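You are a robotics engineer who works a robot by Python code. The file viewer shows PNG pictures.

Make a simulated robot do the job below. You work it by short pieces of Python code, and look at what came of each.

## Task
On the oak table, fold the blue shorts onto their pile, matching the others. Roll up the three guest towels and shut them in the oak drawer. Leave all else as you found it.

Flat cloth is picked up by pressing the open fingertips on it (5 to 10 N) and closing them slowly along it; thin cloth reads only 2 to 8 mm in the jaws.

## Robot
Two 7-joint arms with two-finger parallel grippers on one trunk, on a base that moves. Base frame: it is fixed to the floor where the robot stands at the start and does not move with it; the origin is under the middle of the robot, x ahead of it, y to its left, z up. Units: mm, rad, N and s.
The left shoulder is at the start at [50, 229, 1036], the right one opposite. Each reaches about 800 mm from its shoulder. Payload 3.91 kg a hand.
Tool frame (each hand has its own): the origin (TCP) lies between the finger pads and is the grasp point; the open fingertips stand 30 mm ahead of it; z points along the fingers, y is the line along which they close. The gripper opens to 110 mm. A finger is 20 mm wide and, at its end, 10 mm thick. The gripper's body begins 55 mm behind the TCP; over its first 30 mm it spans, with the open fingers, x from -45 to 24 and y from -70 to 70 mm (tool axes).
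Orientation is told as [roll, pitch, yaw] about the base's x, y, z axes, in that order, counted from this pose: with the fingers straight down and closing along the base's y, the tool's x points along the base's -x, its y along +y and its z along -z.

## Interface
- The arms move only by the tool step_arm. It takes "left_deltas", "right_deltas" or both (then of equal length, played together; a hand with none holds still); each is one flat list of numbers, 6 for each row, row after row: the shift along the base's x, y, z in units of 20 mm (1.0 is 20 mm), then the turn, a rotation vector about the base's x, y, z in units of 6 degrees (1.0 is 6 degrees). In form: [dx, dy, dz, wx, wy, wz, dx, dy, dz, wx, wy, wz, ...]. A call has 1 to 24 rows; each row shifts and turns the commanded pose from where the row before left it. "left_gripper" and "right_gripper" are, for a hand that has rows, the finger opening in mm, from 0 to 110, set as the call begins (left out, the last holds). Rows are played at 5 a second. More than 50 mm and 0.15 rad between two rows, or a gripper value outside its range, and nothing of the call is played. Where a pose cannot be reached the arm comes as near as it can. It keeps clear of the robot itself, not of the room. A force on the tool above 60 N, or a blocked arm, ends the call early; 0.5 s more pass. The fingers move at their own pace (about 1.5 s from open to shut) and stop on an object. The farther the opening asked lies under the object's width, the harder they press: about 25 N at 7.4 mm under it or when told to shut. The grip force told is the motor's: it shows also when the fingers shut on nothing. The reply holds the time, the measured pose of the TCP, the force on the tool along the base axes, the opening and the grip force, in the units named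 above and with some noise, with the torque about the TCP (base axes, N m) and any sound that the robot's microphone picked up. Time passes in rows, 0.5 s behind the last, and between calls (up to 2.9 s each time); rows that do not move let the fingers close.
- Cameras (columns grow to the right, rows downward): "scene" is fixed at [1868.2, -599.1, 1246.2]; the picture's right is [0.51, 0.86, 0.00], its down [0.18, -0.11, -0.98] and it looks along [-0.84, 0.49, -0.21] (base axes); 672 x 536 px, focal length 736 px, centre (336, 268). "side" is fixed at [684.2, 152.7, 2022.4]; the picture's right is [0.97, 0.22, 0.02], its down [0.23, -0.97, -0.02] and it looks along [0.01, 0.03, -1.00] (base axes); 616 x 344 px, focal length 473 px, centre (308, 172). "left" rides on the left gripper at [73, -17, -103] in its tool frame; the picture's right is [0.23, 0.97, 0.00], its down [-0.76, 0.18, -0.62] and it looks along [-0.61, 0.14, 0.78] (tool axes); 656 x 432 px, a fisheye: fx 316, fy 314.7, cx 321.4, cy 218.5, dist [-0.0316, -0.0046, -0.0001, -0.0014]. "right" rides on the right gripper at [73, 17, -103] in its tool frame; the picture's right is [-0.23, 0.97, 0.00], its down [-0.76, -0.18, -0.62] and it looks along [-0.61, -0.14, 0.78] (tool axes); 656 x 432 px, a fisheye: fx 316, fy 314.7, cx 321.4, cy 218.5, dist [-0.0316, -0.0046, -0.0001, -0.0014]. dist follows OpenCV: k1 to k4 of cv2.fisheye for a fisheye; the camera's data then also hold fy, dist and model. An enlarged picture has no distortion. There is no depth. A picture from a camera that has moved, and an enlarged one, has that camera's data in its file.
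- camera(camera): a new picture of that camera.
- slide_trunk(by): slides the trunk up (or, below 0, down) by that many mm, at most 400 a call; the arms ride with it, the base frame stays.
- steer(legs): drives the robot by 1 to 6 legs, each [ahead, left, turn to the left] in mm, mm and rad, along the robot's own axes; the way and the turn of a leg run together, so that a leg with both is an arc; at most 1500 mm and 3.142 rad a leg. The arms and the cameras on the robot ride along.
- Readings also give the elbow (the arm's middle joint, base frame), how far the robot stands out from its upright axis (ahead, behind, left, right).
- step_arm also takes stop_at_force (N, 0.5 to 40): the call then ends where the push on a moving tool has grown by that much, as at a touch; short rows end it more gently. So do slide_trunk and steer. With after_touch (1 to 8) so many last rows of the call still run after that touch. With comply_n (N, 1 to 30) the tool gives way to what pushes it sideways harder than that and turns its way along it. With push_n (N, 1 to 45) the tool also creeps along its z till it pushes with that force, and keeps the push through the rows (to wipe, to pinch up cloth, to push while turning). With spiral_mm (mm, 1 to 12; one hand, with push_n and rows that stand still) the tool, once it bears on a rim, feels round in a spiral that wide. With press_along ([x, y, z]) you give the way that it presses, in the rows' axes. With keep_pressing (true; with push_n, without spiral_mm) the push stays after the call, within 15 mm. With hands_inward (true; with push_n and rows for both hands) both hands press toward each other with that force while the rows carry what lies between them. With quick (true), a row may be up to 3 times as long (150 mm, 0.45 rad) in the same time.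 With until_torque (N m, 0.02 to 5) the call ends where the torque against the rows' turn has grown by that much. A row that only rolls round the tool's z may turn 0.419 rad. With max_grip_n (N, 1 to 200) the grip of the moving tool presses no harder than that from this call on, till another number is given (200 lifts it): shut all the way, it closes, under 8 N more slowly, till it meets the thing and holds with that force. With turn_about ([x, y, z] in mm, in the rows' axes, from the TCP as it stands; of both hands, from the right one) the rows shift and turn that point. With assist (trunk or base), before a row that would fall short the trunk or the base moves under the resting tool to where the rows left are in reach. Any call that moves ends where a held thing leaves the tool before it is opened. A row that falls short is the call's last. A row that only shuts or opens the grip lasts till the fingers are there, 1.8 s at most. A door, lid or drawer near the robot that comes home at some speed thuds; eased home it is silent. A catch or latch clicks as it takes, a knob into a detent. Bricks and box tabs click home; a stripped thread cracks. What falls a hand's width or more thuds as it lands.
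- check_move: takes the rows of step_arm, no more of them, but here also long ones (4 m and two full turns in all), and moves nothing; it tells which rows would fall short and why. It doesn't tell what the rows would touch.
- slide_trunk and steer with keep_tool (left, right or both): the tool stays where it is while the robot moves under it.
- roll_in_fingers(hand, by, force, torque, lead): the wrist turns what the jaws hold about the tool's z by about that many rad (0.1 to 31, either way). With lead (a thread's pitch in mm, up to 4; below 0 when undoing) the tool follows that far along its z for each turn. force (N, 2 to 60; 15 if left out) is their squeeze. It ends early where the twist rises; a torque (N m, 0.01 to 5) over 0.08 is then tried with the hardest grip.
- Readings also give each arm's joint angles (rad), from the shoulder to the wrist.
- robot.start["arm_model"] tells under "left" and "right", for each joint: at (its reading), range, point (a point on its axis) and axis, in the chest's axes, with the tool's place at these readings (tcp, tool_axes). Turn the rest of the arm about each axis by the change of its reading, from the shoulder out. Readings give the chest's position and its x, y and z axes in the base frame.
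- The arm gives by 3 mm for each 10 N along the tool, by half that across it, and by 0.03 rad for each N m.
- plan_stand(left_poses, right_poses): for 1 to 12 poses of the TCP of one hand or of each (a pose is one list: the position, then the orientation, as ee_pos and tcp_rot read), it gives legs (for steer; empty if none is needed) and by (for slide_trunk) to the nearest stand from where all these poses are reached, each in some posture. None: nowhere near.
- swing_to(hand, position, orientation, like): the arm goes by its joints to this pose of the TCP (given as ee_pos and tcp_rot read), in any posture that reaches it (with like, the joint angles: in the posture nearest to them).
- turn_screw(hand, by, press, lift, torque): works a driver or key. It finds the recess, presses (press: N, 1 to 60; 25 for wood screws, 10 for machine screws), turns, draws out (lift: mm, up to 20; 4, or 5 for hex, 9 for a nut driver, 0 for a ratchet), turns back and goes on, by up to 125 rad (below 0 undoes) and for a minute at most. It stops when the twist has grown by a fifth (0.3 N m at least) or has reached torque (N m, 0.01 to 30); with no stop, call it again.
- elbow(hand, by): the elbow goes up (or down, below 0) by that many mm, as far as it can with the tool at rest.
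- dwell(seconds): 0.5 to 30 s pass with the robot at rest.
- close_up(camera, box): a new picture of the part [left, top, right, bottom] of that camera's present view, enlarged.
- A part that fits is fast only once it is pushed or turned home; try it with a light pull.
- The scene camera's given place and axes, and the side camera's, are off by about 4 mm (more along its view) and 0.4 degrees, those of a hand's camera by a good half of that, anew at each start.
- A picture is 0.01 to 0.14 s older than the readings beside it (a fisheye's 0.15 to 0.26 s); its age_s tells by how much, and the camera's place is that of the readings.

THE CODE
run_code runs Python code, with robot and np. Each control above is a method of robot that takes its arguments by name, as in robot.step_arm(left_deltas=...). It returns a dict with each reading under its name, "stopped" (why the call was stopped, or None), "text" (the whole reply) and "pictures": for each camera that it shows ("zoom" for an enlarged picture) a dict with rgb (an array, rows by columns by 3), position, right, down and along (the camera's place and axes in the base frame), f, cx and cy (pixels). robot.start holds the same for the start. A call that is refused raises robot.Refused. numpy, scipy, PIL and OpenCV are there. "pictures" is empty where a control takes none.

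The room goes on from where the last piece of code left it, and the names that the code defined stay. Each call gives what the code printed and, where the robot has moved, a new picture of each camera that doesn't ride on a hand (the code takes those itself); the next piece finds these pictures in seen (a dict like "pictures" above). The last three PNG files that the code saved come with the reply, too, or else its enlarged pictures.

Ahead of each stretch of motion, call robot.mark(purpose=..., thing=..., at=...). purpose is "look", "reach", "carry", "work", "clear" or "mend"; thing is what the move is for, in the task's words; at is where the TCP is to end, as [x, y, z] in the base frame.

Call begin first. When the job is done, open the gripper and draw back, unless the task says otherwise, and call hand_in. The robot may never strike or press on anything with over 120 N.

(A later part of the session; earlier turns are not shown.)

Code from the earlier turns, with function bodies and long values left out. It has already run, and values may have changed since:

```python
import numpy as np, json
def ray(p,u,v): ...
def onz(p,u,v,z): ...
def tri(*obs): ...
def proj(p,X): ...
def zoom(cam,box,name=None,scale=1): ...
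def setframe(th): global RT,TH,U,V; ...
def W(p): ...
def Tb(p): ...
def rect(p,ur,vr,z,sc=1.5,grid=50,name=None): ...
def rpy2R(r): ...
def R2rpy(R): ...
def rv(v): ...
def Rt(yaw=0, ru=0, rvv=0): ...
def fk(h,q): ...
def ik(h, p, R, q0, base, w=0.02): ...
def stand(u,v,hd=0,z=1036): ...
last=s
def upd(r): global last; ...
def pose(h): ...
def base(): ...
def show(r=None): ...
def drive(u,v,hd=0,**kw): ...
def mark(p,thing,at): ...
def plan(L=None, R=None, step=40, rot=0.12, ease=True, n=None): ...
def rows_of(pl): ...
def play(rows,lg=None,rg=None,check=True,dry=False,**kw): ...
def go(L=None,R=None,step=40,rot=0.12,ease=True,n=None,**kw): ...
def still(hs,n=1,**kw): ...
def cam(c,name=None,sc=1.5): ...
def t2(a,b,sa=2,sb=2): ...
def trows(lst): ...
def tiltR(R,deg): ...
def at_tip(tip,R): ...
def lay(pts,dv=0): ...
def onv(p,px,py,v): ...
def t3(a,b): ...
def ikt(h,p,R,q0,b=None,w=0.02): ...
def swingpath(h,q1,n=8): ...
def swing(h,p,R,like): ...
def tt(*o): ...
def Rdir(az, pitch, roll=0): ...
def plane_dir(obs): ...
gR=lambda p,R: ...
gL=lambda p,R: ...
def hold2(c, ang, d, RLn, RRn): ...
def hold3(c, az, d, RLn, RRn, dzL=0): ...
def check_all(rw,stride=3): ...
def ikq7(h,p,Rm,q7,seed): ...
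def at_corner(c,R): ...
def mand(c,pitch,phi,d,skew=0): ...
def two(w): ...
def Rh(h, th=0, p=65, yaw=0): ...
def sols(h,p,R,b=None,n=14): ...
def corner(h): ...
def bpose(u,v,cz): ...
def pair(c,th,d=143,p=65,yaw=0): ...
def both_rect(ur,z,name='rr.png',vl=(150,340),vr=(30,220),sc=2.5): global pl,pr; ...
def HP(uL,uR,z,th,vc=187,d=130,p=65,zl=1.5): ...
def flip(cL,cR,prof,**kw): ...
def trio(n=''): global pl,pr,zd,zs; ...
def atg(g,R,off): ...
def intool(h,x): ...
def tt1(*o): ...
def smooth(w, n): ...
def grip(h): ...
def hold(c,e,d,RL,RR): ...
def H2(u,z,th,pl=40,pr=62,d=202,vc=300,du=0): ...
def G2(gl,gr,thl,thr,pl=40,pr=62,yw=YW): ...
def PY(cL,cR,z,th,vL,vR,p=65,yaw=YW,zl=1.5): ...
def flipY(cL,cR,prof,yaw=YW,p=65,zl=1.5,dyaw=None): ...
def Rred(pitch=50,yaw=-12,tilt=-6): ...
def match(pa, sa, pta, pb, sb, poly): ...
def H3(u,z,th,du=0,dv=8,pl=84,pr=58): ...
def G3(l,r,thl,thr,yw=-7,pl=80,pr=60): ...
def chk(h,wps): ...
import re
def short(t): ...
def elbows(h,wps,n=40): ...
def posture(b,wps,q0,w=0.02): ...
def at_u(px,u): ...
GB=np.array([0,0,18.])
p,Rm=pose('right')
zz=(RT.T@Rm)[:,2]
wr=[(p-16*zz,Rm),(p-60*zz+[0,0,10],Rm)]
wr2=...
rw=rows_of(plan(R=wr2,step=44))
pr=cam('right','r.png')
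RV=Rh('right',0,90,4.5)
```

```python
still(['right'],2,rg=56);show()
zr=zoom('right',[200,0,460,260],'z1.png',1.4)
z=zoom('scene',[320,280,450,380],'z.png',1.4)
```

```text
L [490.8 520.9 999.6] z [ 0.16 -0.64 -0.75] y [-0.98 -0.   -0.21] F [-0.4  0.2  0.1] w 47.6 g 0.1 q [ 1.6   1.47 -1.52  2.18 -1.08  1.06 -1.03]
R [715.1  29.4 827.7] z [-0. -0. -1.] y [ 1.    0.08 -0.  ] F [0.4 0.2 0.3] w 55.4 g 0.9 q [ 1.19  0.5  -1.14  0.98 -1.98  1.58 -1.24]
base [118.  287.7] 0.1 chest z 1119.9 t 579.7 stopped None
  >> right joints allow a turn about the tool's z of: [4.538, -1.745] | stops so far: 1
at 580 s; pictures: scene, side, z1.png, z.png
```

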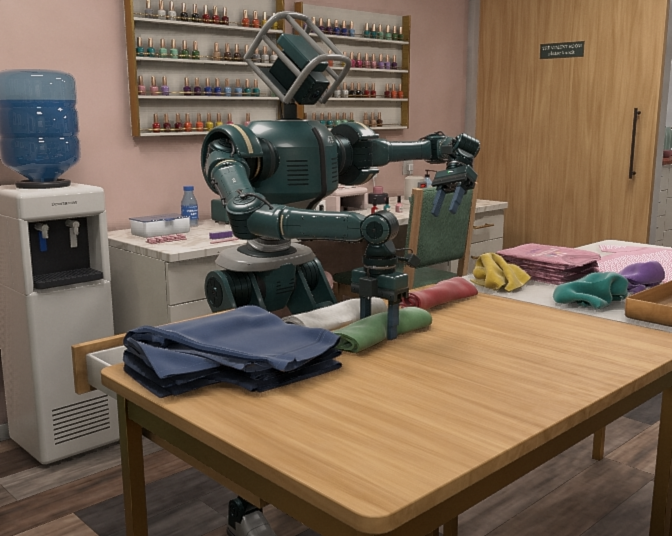

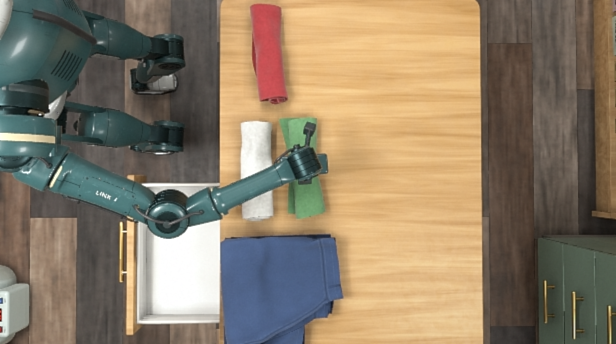

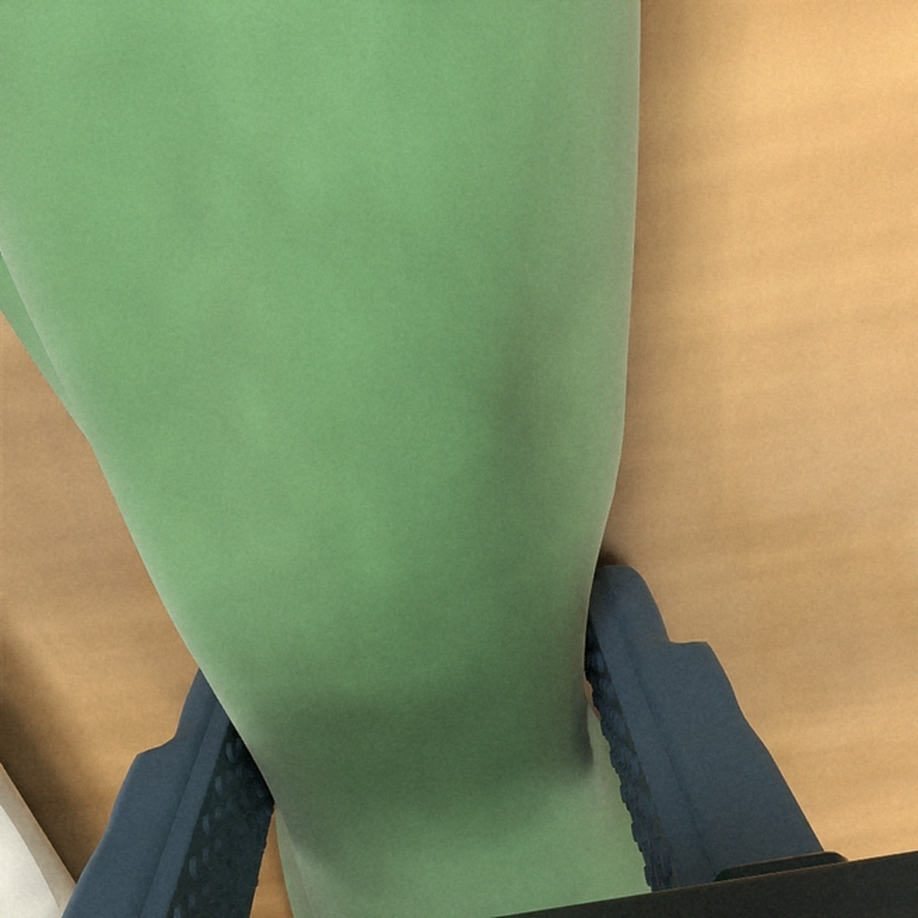

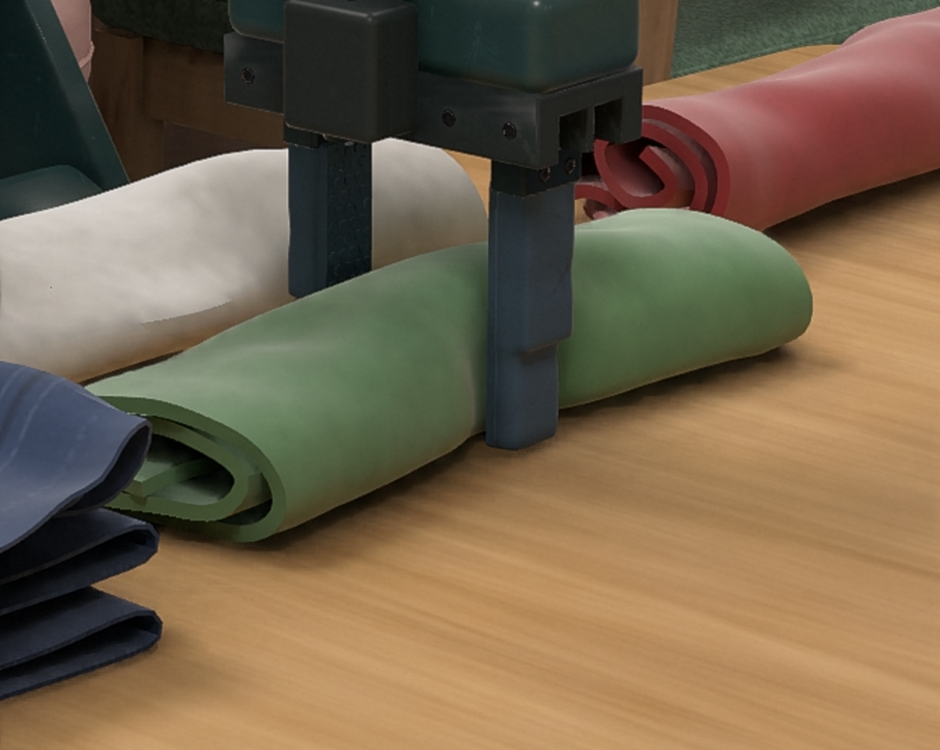

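```python
still(['right'],2,rg=32);show()
z=zoom('scene',[320,280,450,380],'z1.png',1.2)
p,Rm=pose('right')
mark('carry','green towel',[325,-193,722])
go(R=[(p+[-3,0,75],Rm)],step=20);show()
z=zoom('scene',[310,240,460,370],'z2.png',1.5)
cam('right','r.png')
```

```text
L [490.8 521.  999.6] z [ 0.16 -0.64 -0.75] y [-0.98 -0.   -0.21] F [-0.3  0.3 -0.1] w 47.6 g 0.0 q [ 1.6   1.47 -1.52  2.18 -1.08  1.06 -1.03]
R [715.   29.5 827.6] z [-0. -0. -1.] y [ 1.    0.08 -0.  ] F [-0.2  0.3  0.6] w 31.3 g 2.3 q [ 1.19  0.5  -1.14  0.98 -1.98  1.58 -1.24]
base [118.  287.7] 0.1 chest z 1119.9 t 580.9 stopped None
  >> right joints allow a turn about the tool's z of: [4.538, -1.745] | stops so far: 1
L [490.8 520.9 999.6] z [ 0.16 -0.64 -0.75] y [-0.98 -0.   -0.21] F [-0.2  0.4 -0.1] w 47.6 g 0.0 q [ 1.6   1.47 -1.52  2.18 -1.08  1.06 -1.03]
R [712.1  29.1 901.9] z [-0. -0. -1.] y [ 1.    0.08 -0.  ] F [-0.1 -0.2 -0.6] w 30.8 g 0.7 q [ 1.3   0.53 -1.12  1.07 -1.93  1.73 -1.19]
base [118.  287.7] 0.1 chest z 1119.9 t 582.4 stopped None
  >> right joints allow a turn about the tool's z of: [4.363, -1.745] | stops so far: 1
at 583 s; pictures: scene, side, z1.png, z2.png, r.png
```

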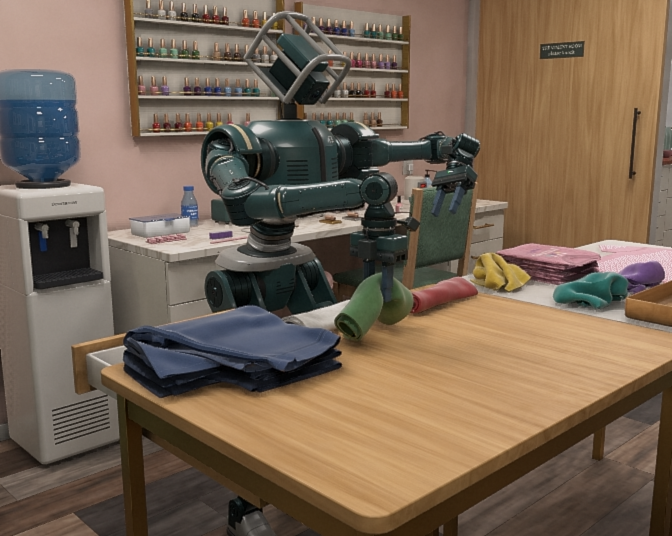

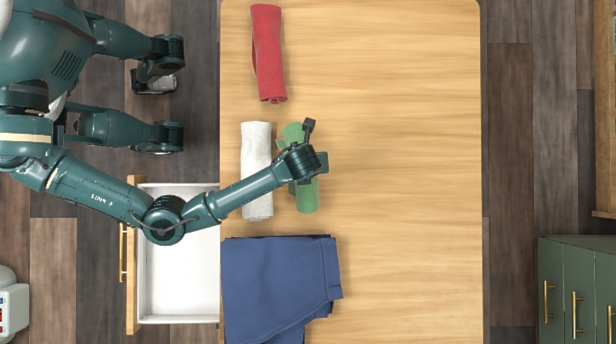

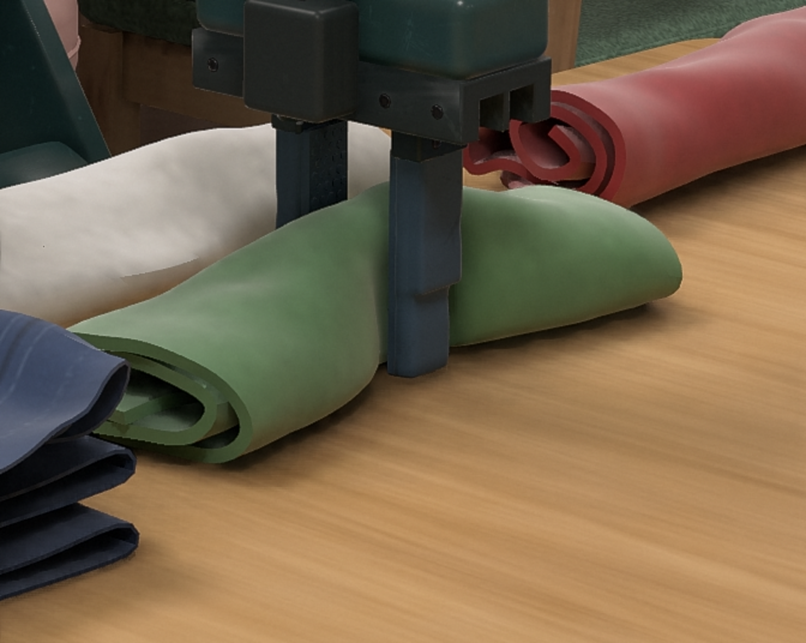

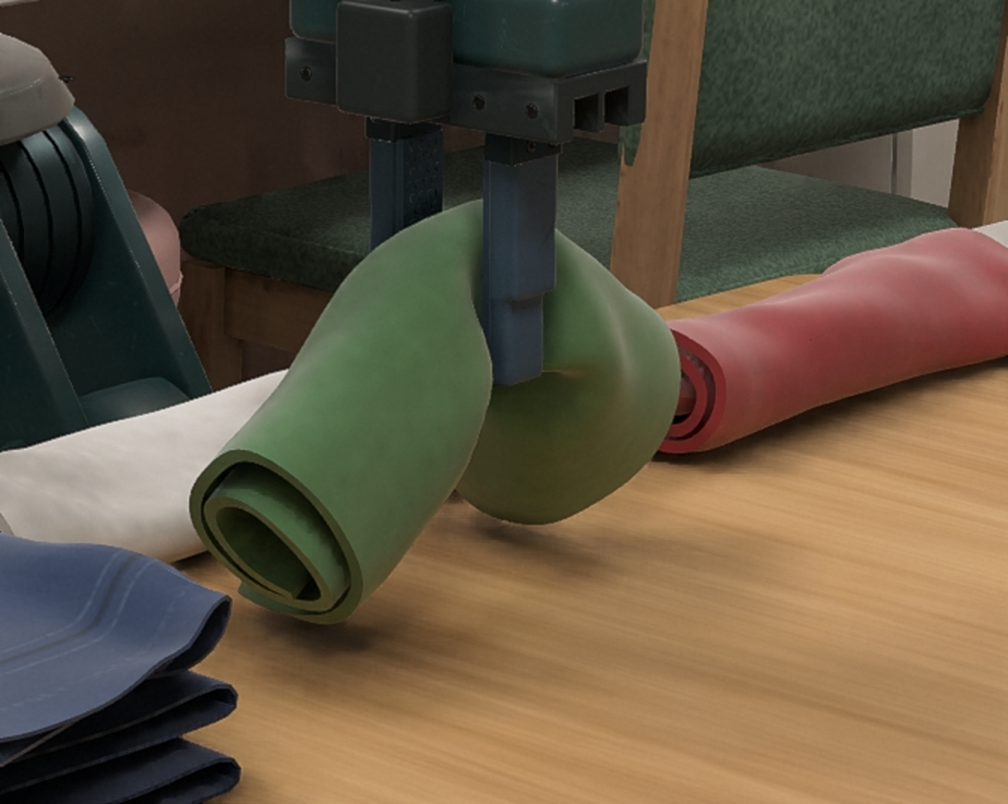

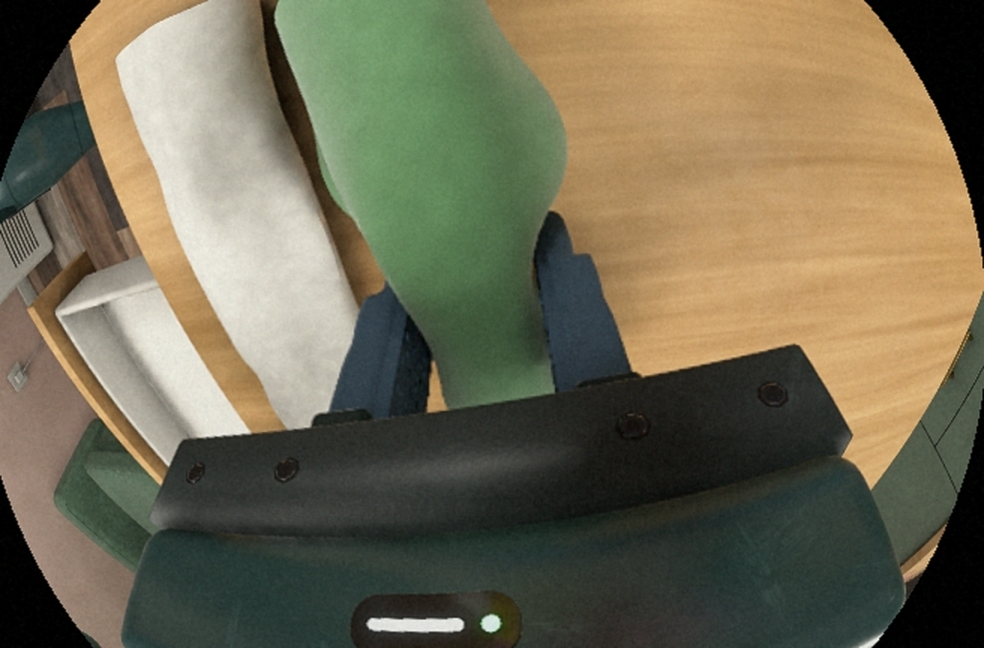

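```python
p,Rm=pose('right');RV0=Rh('right',0,90,0)
w=[(np.array([700,27,965]),Rm),(np.array([600,0,1000]),RV0),(np.array([460,-95,995]),RV0),(np.array([345,-188,915]),RV0),(np.array([328,-193,850]),RV0)]
rw=smooth(dict(R=w),24);print(check_all(rw),np.linalg.norm(rw['right'][:,:3],axis=1).max()*20)
play(smooth(dict(R=[(np.array([700,27,975]),Rm)]),6),rg=25);show()
z=zoom('scene',[310,210,460,350],'z2.png',1.5)
```

```text
(1, 'every row is in reach') 47.043198621082844
L [490.7 520.9 999.6] z [ 0.16 -0.64 -0.75] y [-0.98 -0.   -0.21] F [-0.6  0.  -0.3] w 47.6 g 0.1 q [ 1.6   1.47 -1.52  2.18 -1.08  1.06 -1.03]
R [699.8  27.2 975. ] z [-0. -0. -1.] y [ 1.    0.08 -0.  ] F [-0.  -0.2 -0.5] w 24.4 g 3.1 q [ 1.42  0.58 -1.12  1.15 -1.85  1.85 -1.14]
base [118.  287.7] 0.1 chest z 1120.0 t 584.4 stopped None
  >> right joints allow a turn about the tool's z of: [4.189, -1.745] | stops so far: 1
at 585 s; pictures: scene, side, z2.png
```

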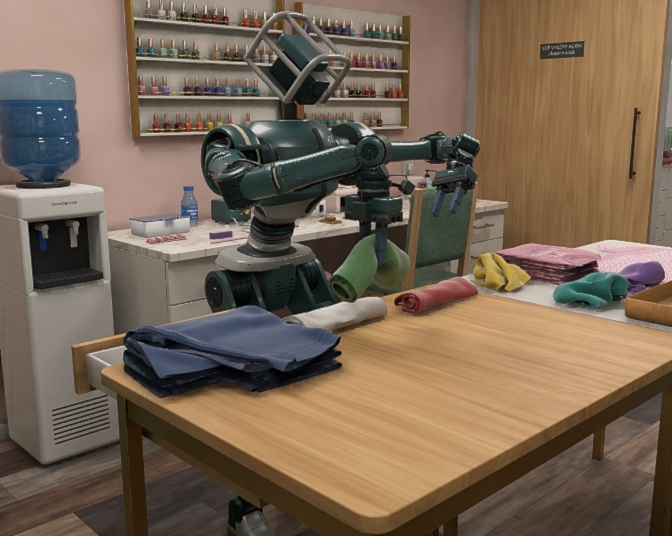

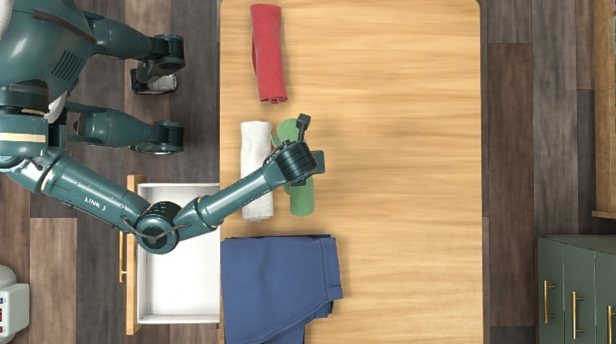

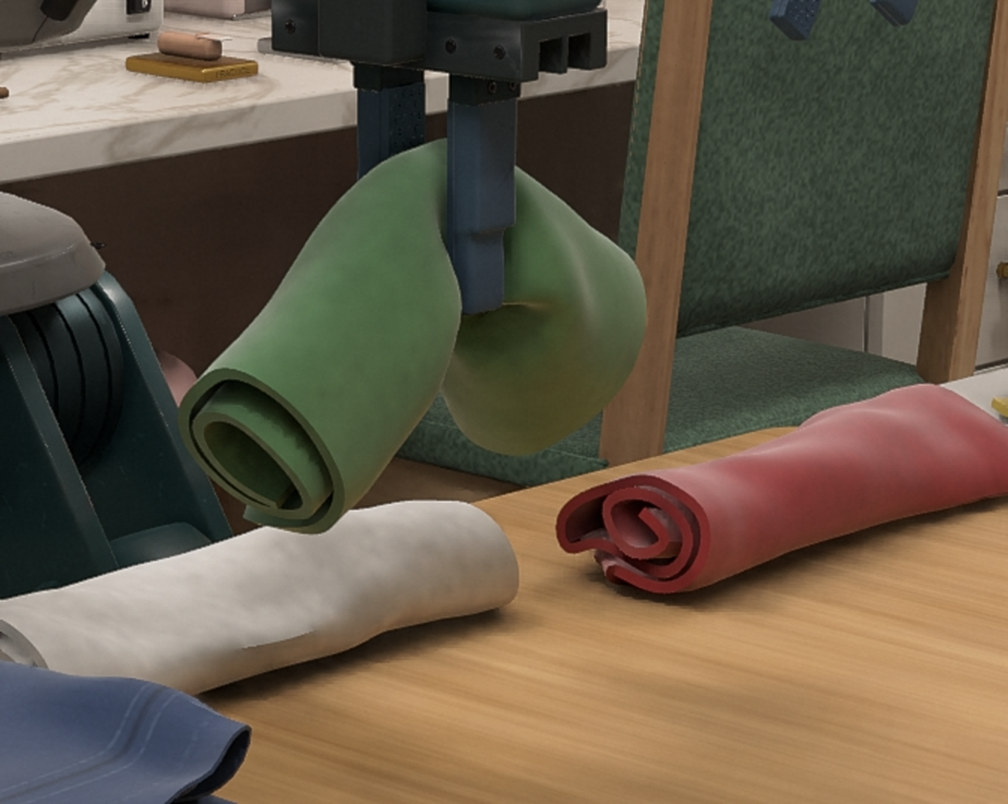

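```python
w=[(np.array([600,0,1000]),RV0),(np.array([460,-95,995]),RV0),(np.array([350,-185,925]),RV0),(np.array([334,-193,868]),RV0)]
rw=smooth(dict(R=w),20);print(check_all(rw),np.linalg.norm(rw['right'][:,:3],axis=1).max()*20)
play(rw);show()
pr=cam('right','r.png')
zh=zoom('side',[110,165,240,340],'z2.png',2.0)
z=zoom('scene',[70,230,230,380],'z1.png',1.4)
```

```text
(1, 'every row is in reach') 47.486232595987204
L [490.8 520.9 999.6] z [ 0.16 -0.64 -0.75] y [-0.98 -0.   -0.21] F [-0.1  0.3 -0.3] w 47.6 g 0.0 q [ 1.6   1.47 -1.52  2.18 -1.08  1.06 -1.03]
R [ 334.  -192.8  868.2] z [ 0.  0. -1.] y [1.   0.01 0.  ] F [-0.2  0.  -0.6] w 24.2 g 3.0 q [ 1.27  2.05 -1.61  2.22 -1.65  1.24 -1.39]
base [118.  287.7] 0.1 chest z 1120.0 t 589.1 stopped None
  >> right joints allow a turn about the tool's z of: [4.363, -1.571] | stops so far: 1
at 590 s; pictures: scene, side, r.png, z2.png, z1.png
```

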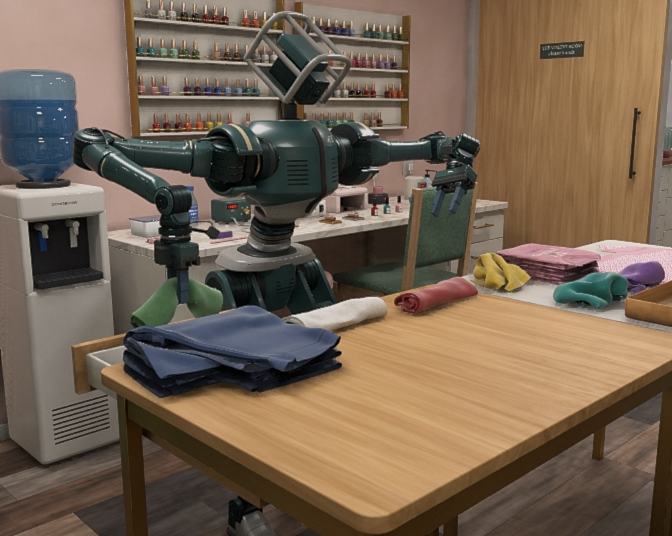

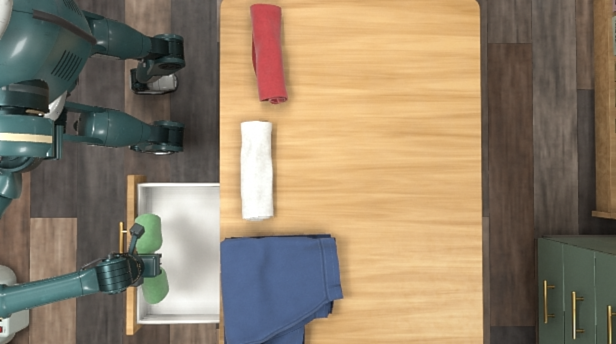

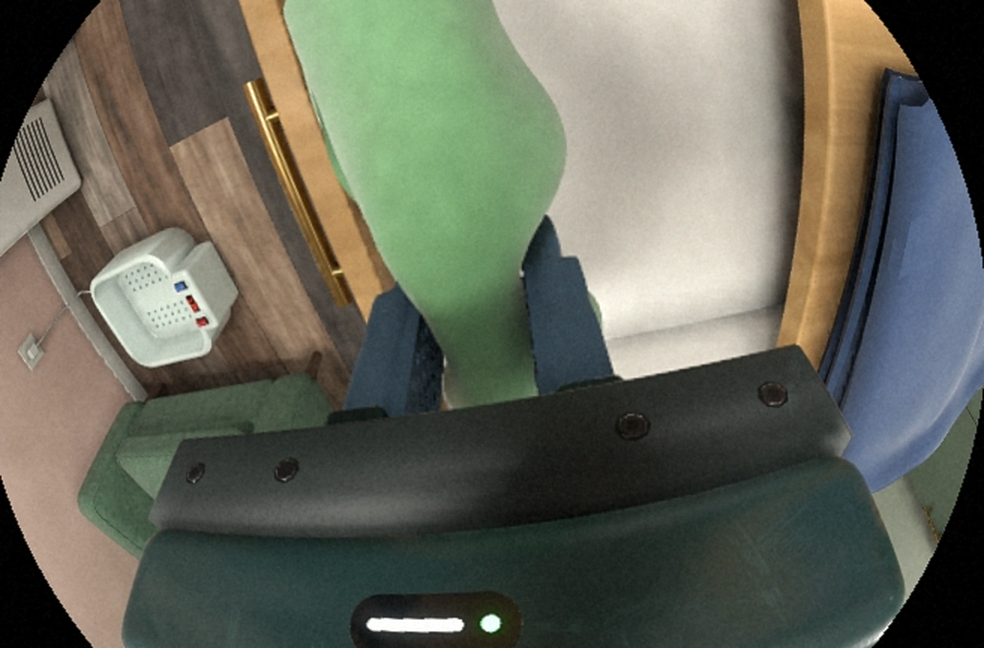

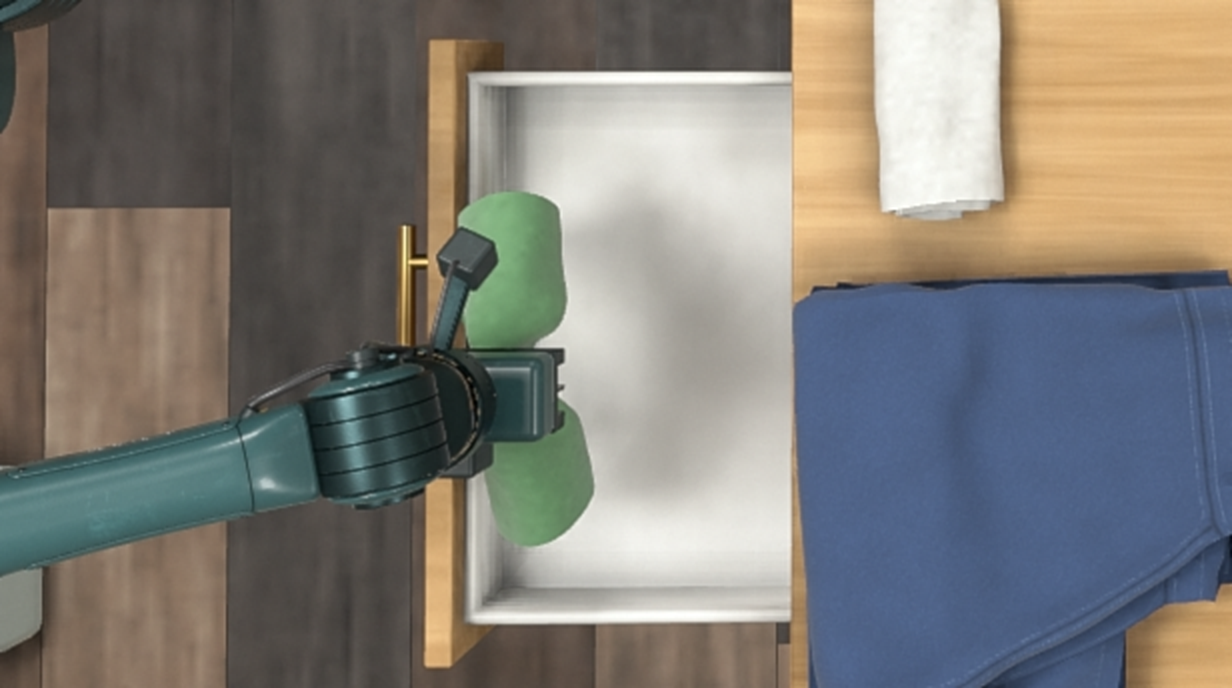

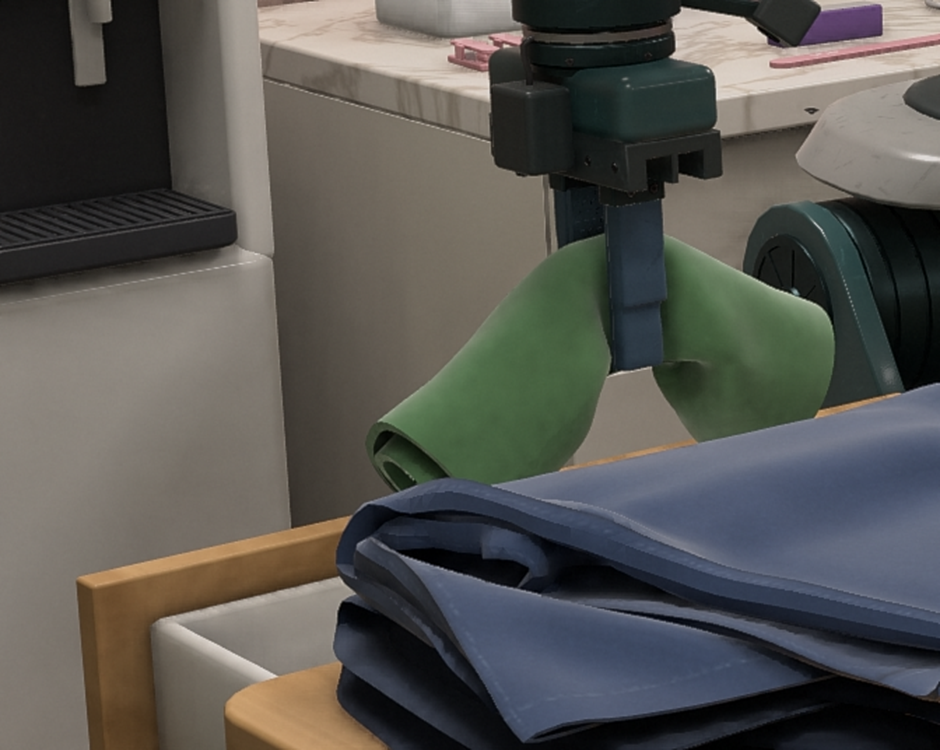

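```python
def RB(tilt=0,yaw=90): 
    # hand turned so the roll lies along u; tilt>0 lowers the rear (+u) end
    return RT@rv([0,np.radians(tilt),0])@RT.T@Rh('right',0,90,yaw)
print((RT.T@RB(10))[:,0].round(2),(RT.T@RB(10))[:,2].round(2))
for yaw in (84,90):
  for v in (-305,-200,-95):
    for tilt in (0,10):
        wps=[((350,(v-193)/2,900),Rh('right',0,90,45)),((368,v,895),RB(tilt,yaw)),((372,v,840),RB(tilt,yaw)),((400,v,795),RB(tilt/2,yaw)),((420,v,721),RB(0,yaw))]
        print(yaw,v,tilt,short(chk('right',wps)))
```

```text
[-0.98  0.    0.17] [-0.17 -0.   -0.98]
84 -305 0 2, 3, 4, 5 joint 7 at its end (1 is at 
84 -305 10 2, 3, 4, 5 joint 7 at its end (1 is at 
84 -200 0 OK
84 -200 10 OK
84 -95 0 OK
84 -95 10 OK
90 -305 0 2, 3, 4, 5 joint 7 at its end (1 is at 
90 -305 10 2, 3, 4, 5 joint 7 at its end (1 is at 
90 -200 0 OK
90 -200 10 OK
90 -95 0 OK
90 -95 10 OK
at 590 s; pictures: scene, side
```

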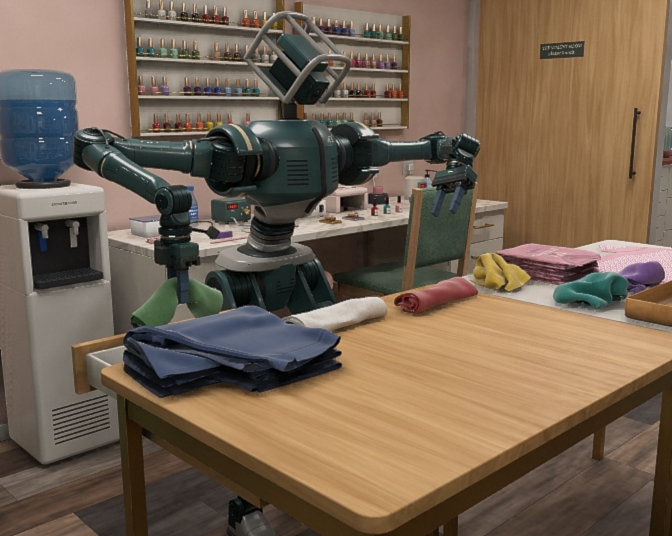

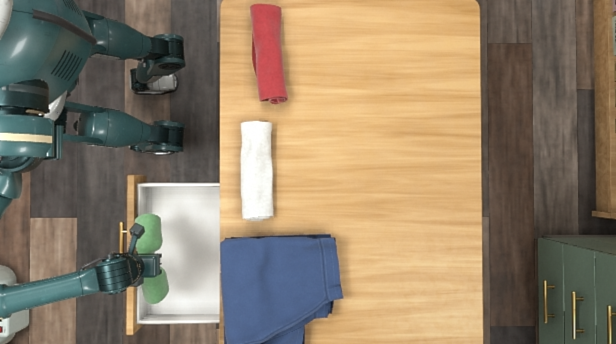

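```python
def RB2(tilt=0,yaw=90,roll=0):
    return RT@rv([np.radians(roll),0,0])@RT.T@RB(tilt,yaw)
for roll in (0,-8,8):
  for yaw in (78,84):
    out=[]
    for v in (-305,-285,-265):
        wps=[((350,(v-193)/2,900),Rh('right',0,90,45)),((368,v,895),RB2(8,yaw,roll)),((372,v,840),RB2(8,yaw,roll)),((400,v,795),RB2(4,yaw,roll)),((420,v,721),RB2(0,yaw,roll))]
        t=chk('right',wps);m=re.search(r'short by ([\d.]+) mm and ([\d.]+) rad',t)
        out.append((v,short(t)[:12],m.groups() if m else ''))
    print(roll,yaw,(RT.T@RB2(0,yaw,roll))[:,2].round(2),out)
q=np.array(last['right_joint angles'])
for v in (-305,-200,-95):
    for pt in ((368,v,895),(420,v,721)):
        print(pt,ikt('right',pt,RB(0,84),q+[0,0,0,0,0,0,-1.4]))
```

```text
0 78 [-0.  0. -1.] [(-305, '2, 3, 4, 5 j', ('5.0', '0.035')), (-285, 'OK', ''), (-265, 'OK', '')]
0 84 [-0.  0. -1.] [(-305, '2, 3, 4, 5 j', ('12.0', '0.14')), (-285, '2, 3, 4, 5 j', ('6.0', '0.087')), (-265, '3 joint 7 at', ('37.0', '0.017'))]
-8 78 [-0.   -0.14 -0.99] [(-305, 'OK', ''), (-285, 'OK', ''), (-265, 'OK', '')]
-8 84 [-0.   -0.14 -0.99] [(-305, '2, 3 joint 7', ('3.0', '0.035')), (-285, 'OK', ''), (-265, 'OK', '')]
8 78 [-0.    0.14 -0.99] [(-305, '2, 3, 4, 5 j', ('12.0', '0.122')), (-285, '2, 3, 4, 5 j', ('6.0', '0.07')), (-265, '3, 4, 5 join', ('42.0', '0.017'))]
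8 84 [-0.    0.14 -0.99] [(-305, '2, 3, 4, 5 j', ('17.0', '0.209')), (-285, '2, 3, 4, 5 j', ('11.0', '0.157')), (-265, '2, 3, 4, 5 j', ('6.0', '0.122'))]
(368, -305, 895) (array([ 1.13,  1.94, -1.4 ,  1.86, -1.57,  1.3 , -3.  ]), np.float64(11.9), np.float64(0.12), array([  87., -238., 1163.]))
(420, -305, 721) (array([ 1.33,  1.55, -2.04,  1.5 , -1.61,  0.86, -3.  ]), np.float64(7.1), np.float64(0.08), array([ 192., -251., 1105.]))
(368, -200, 895) (array([ 1.3 ,  1.95, -1.5 ,  2.14, -1.59,  1.36, -2.84]), np.float64(0.0), np.float64(0.0), array([  76., -236., 1147.]))
(420, -200, 721) (array([ 1.08,  1.54, -1.78,  1.77, -1.76,  0.89, -2.73]), np.float64(0.0), np.float64(0.0), array([ 194., -250., 1102.]))
(368, -95, 895) (array([ 1.32,  1.82, -1.5 ,  2.42, -1.66,  1.41, -2.43]), np.float64(0.0), np.float64(0.0), array([ 113., -246., 1136.]))
(420, -95, 721) (array([ 1.04,  1.42, -1.75,  2.01, -1.99,  0.99, -2.31]), np.float64(0.0), np.float64(0.0), array([ 224., -245., 1084.]))
at 590 s; pictures: scene, side
```

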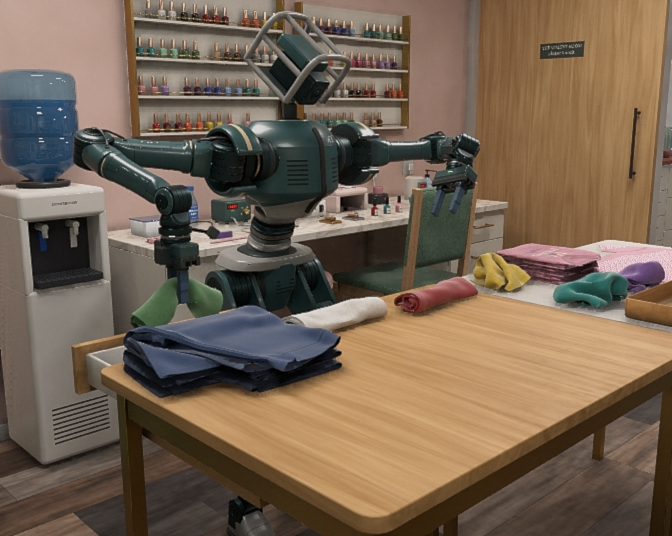

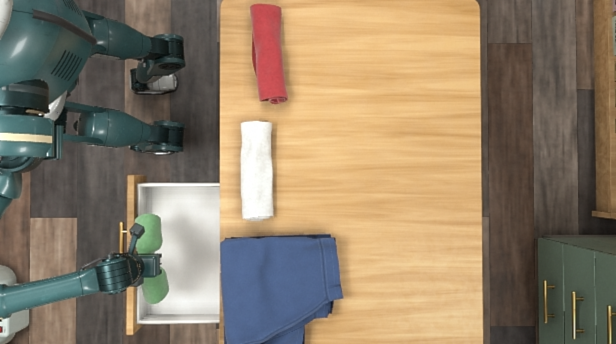

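```python
VG=-298
w=[(np.array([350,-240,895]),RB2(3,40,-4)),(np.array([374,VG,893]),RB2(10,80,-8))]
nxt=[(np.array([378,VG,848]),RB2(10,80,-8)),(np.array([408,VG,808]),RB2(8,80,-8)),(np.array([418,VG,770]),RB2(2,80,-8)),(np.array([418,VG,723]),RB2(0,80,-8))]
print(short(chk('right',w+nxt)))
rw=smooth(dict(R=w),19);print(np.linalg.norm(rw['right'][:,3:],axis=1).max()*np.radians(6))
mark('carry','green towel',[418,VG,723])
play(rw);show()
pr=cam('right','r.png')
zh=zoom('side',[110,215,240,340],'z2.png',2.0)
z=zoom('scene',[50,230,210,400],'z1.png',1.4)
```

```text
OK
0.1395019721410392
L [490.8 520.9 999.6] z [ 0.16 -0.64 -0.75] y [-0.98 -0.   -0.21] F [-0.5  0.1  0.5] w 47.6 g 0.2 q [ 1.6   1.47 -1.51  2.18 -1.08  1.06 -1.03]
R [ 373.7 -298.4  893.1] z [-0.17 -0.14 -0.98] y [ 0.18  0.97 -0.17] F [0.3 0.2 0.5] w 23.7 g 2.5 q [ 1.19  1.83 -1.41  1.81 -1.67  1.52 -2.95]
base [118.  287.7] 0.1 chest z 1118.1 t 593.7 stopped None
  >> right joints allow a turn about the tool's z of: [5.934, 0.0] | stops so far: 1
at 595 s; pictures: scene, side, r.png, z2.png, z1.png
```

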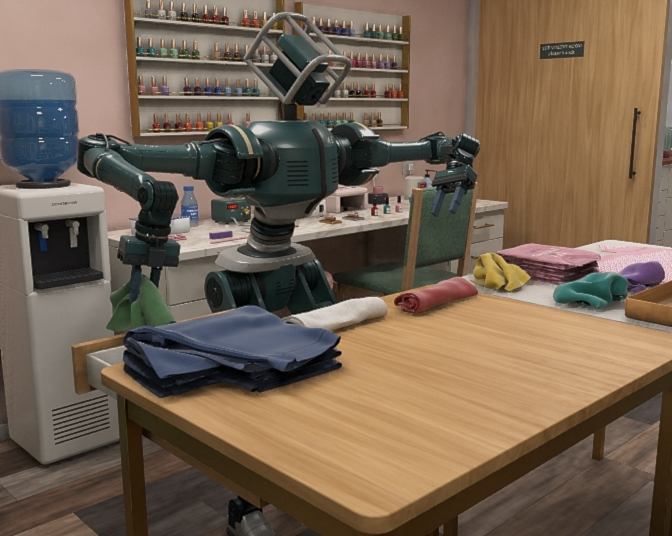

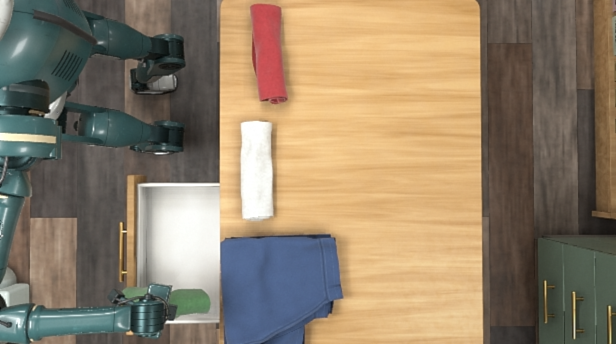

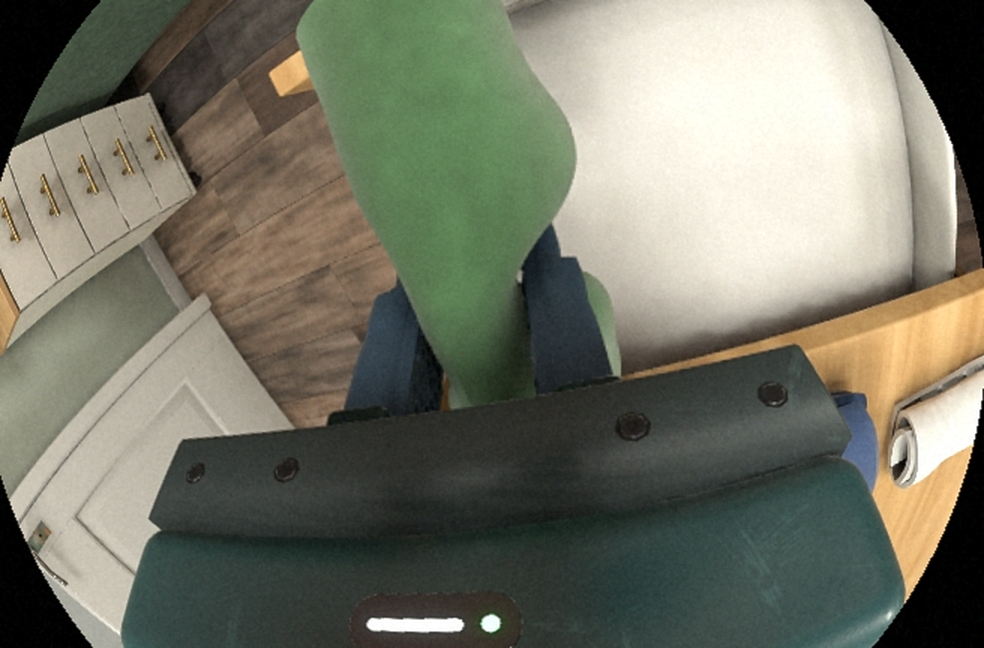

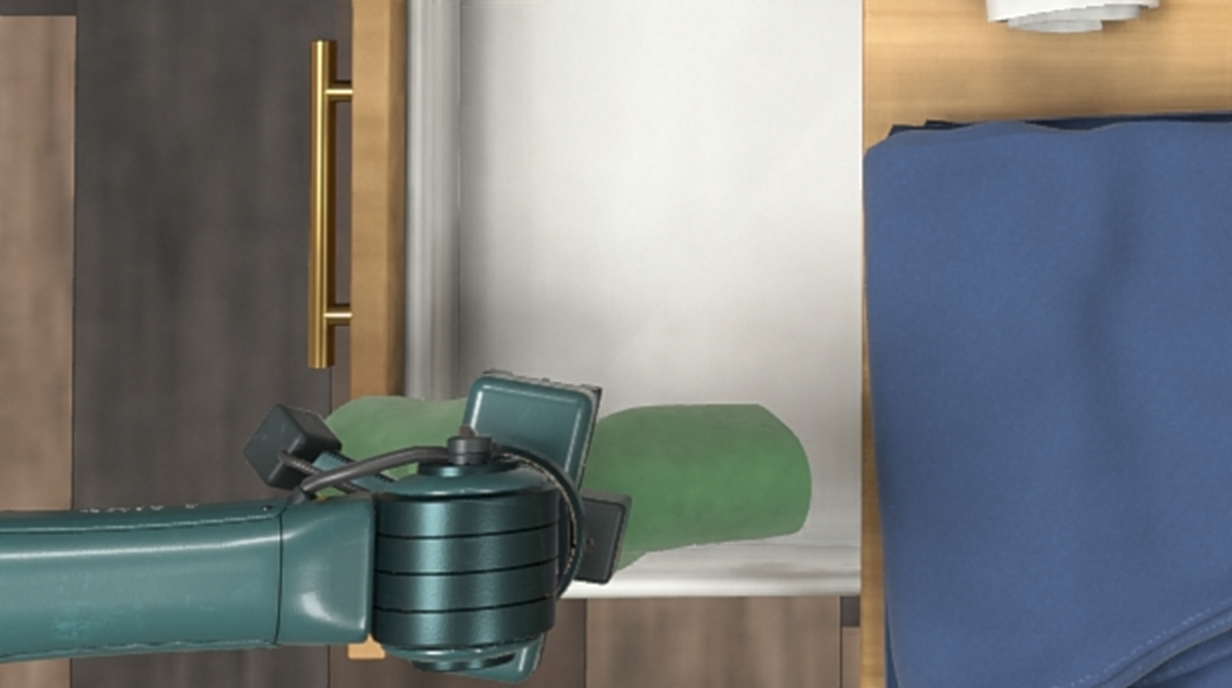

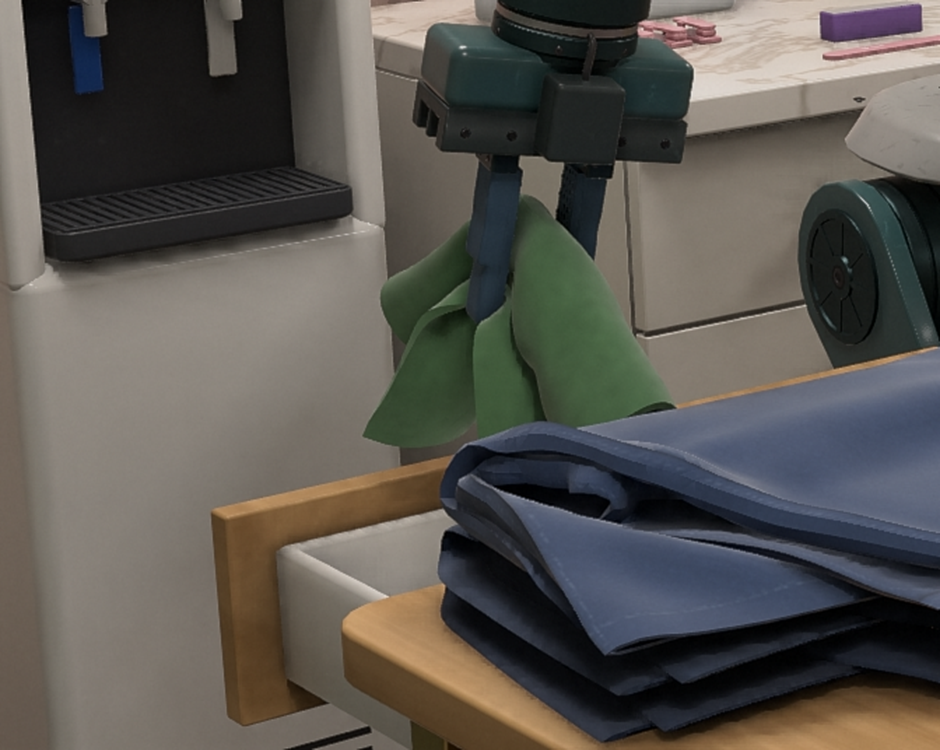

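```python
print('rear',Tb(onz(zh,810/2,480/2,820)).round(0),'front',Tb(onz(zh,328/2,420/2,858)).round(0),'rear-right',Tb(onz(zh,625/2,570/2,830)).round(0),Tb(onz(zh,800/2,530/2,815)).round(0),'left side',Tb(onz(zh,740/2,403/2,825)).round(0))
o,d=ray(z,363/1.4,435/1.4)
for t in np.arange(1480,1640,20):
    X=Tb(o+d*t);print(t,X.round(0),round(np.linalg.norm(X-[366,-314,868])))
```

```text
rear [ 476. -306.  820.] front [ 271. -269.  858.] rear-right [ 394. -343.  830.] [ 471. -330.  815.] left side [ 445. -270.  825.]
1480 [ 400. -397.  834.] 96
1500 [ 383. -388.  828.] 86
1520 [ 366. -380.  822.] 80
1540 [ 348. -372.  817.] 79
1560 [ 331. -364.  811.] 83
1580 [ 314. -355.  806.] 91
1600 [ 296. -347.  800.] 103
1620 [ 279. -339.  794.] 117
at 595 s; pictures: none, as the robot has not moved
```

```python
VG=-294
w=[(np.array([383,VG,850]),RB2(10,80,-8)),(np.array([404,VG,812]),RB2(8,80,-8)),(np.array([416,VG,768]),RB2(3,80,-8))]
go(R=w,step=16);show()
pr=cam('right','r.png')
zh=zoom('side',[110,215,240,340],'z2.png',2.0)
z=zoom('scene',[50,260,210,410],'z1.png',1.4)
```

```text
L [490.9 520.9 999.6] z [ 0.16 -0.64 -0.75] y [-0.98 -0.   -0.21] F [-0.3  0.3  0.4] w 47.6 g 0.0 q [ 1.6   1.47 -1.51  2.18 -1.08  1.06 -1.03]
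R [ 415.8 -293.7  768.1] z [-0.06 -0.14 -0.99] y [ 0.17  0.97 -0.15] F [0.8 0.5 0.8] w 23.7 g 2.1 q [ 1.02  1.62 -1.58  1.64 -1.74  1.08 -2.87]
base [118.  287.7] 0.1 chest z 1118.1 t 597.4 stopped None
  >> right joints allow a turn about the tool's z of: [5.76, 0.0] | stops so far: 1
at 598 s; pictures: scene, side, r.png, z2.png, z1.png
```

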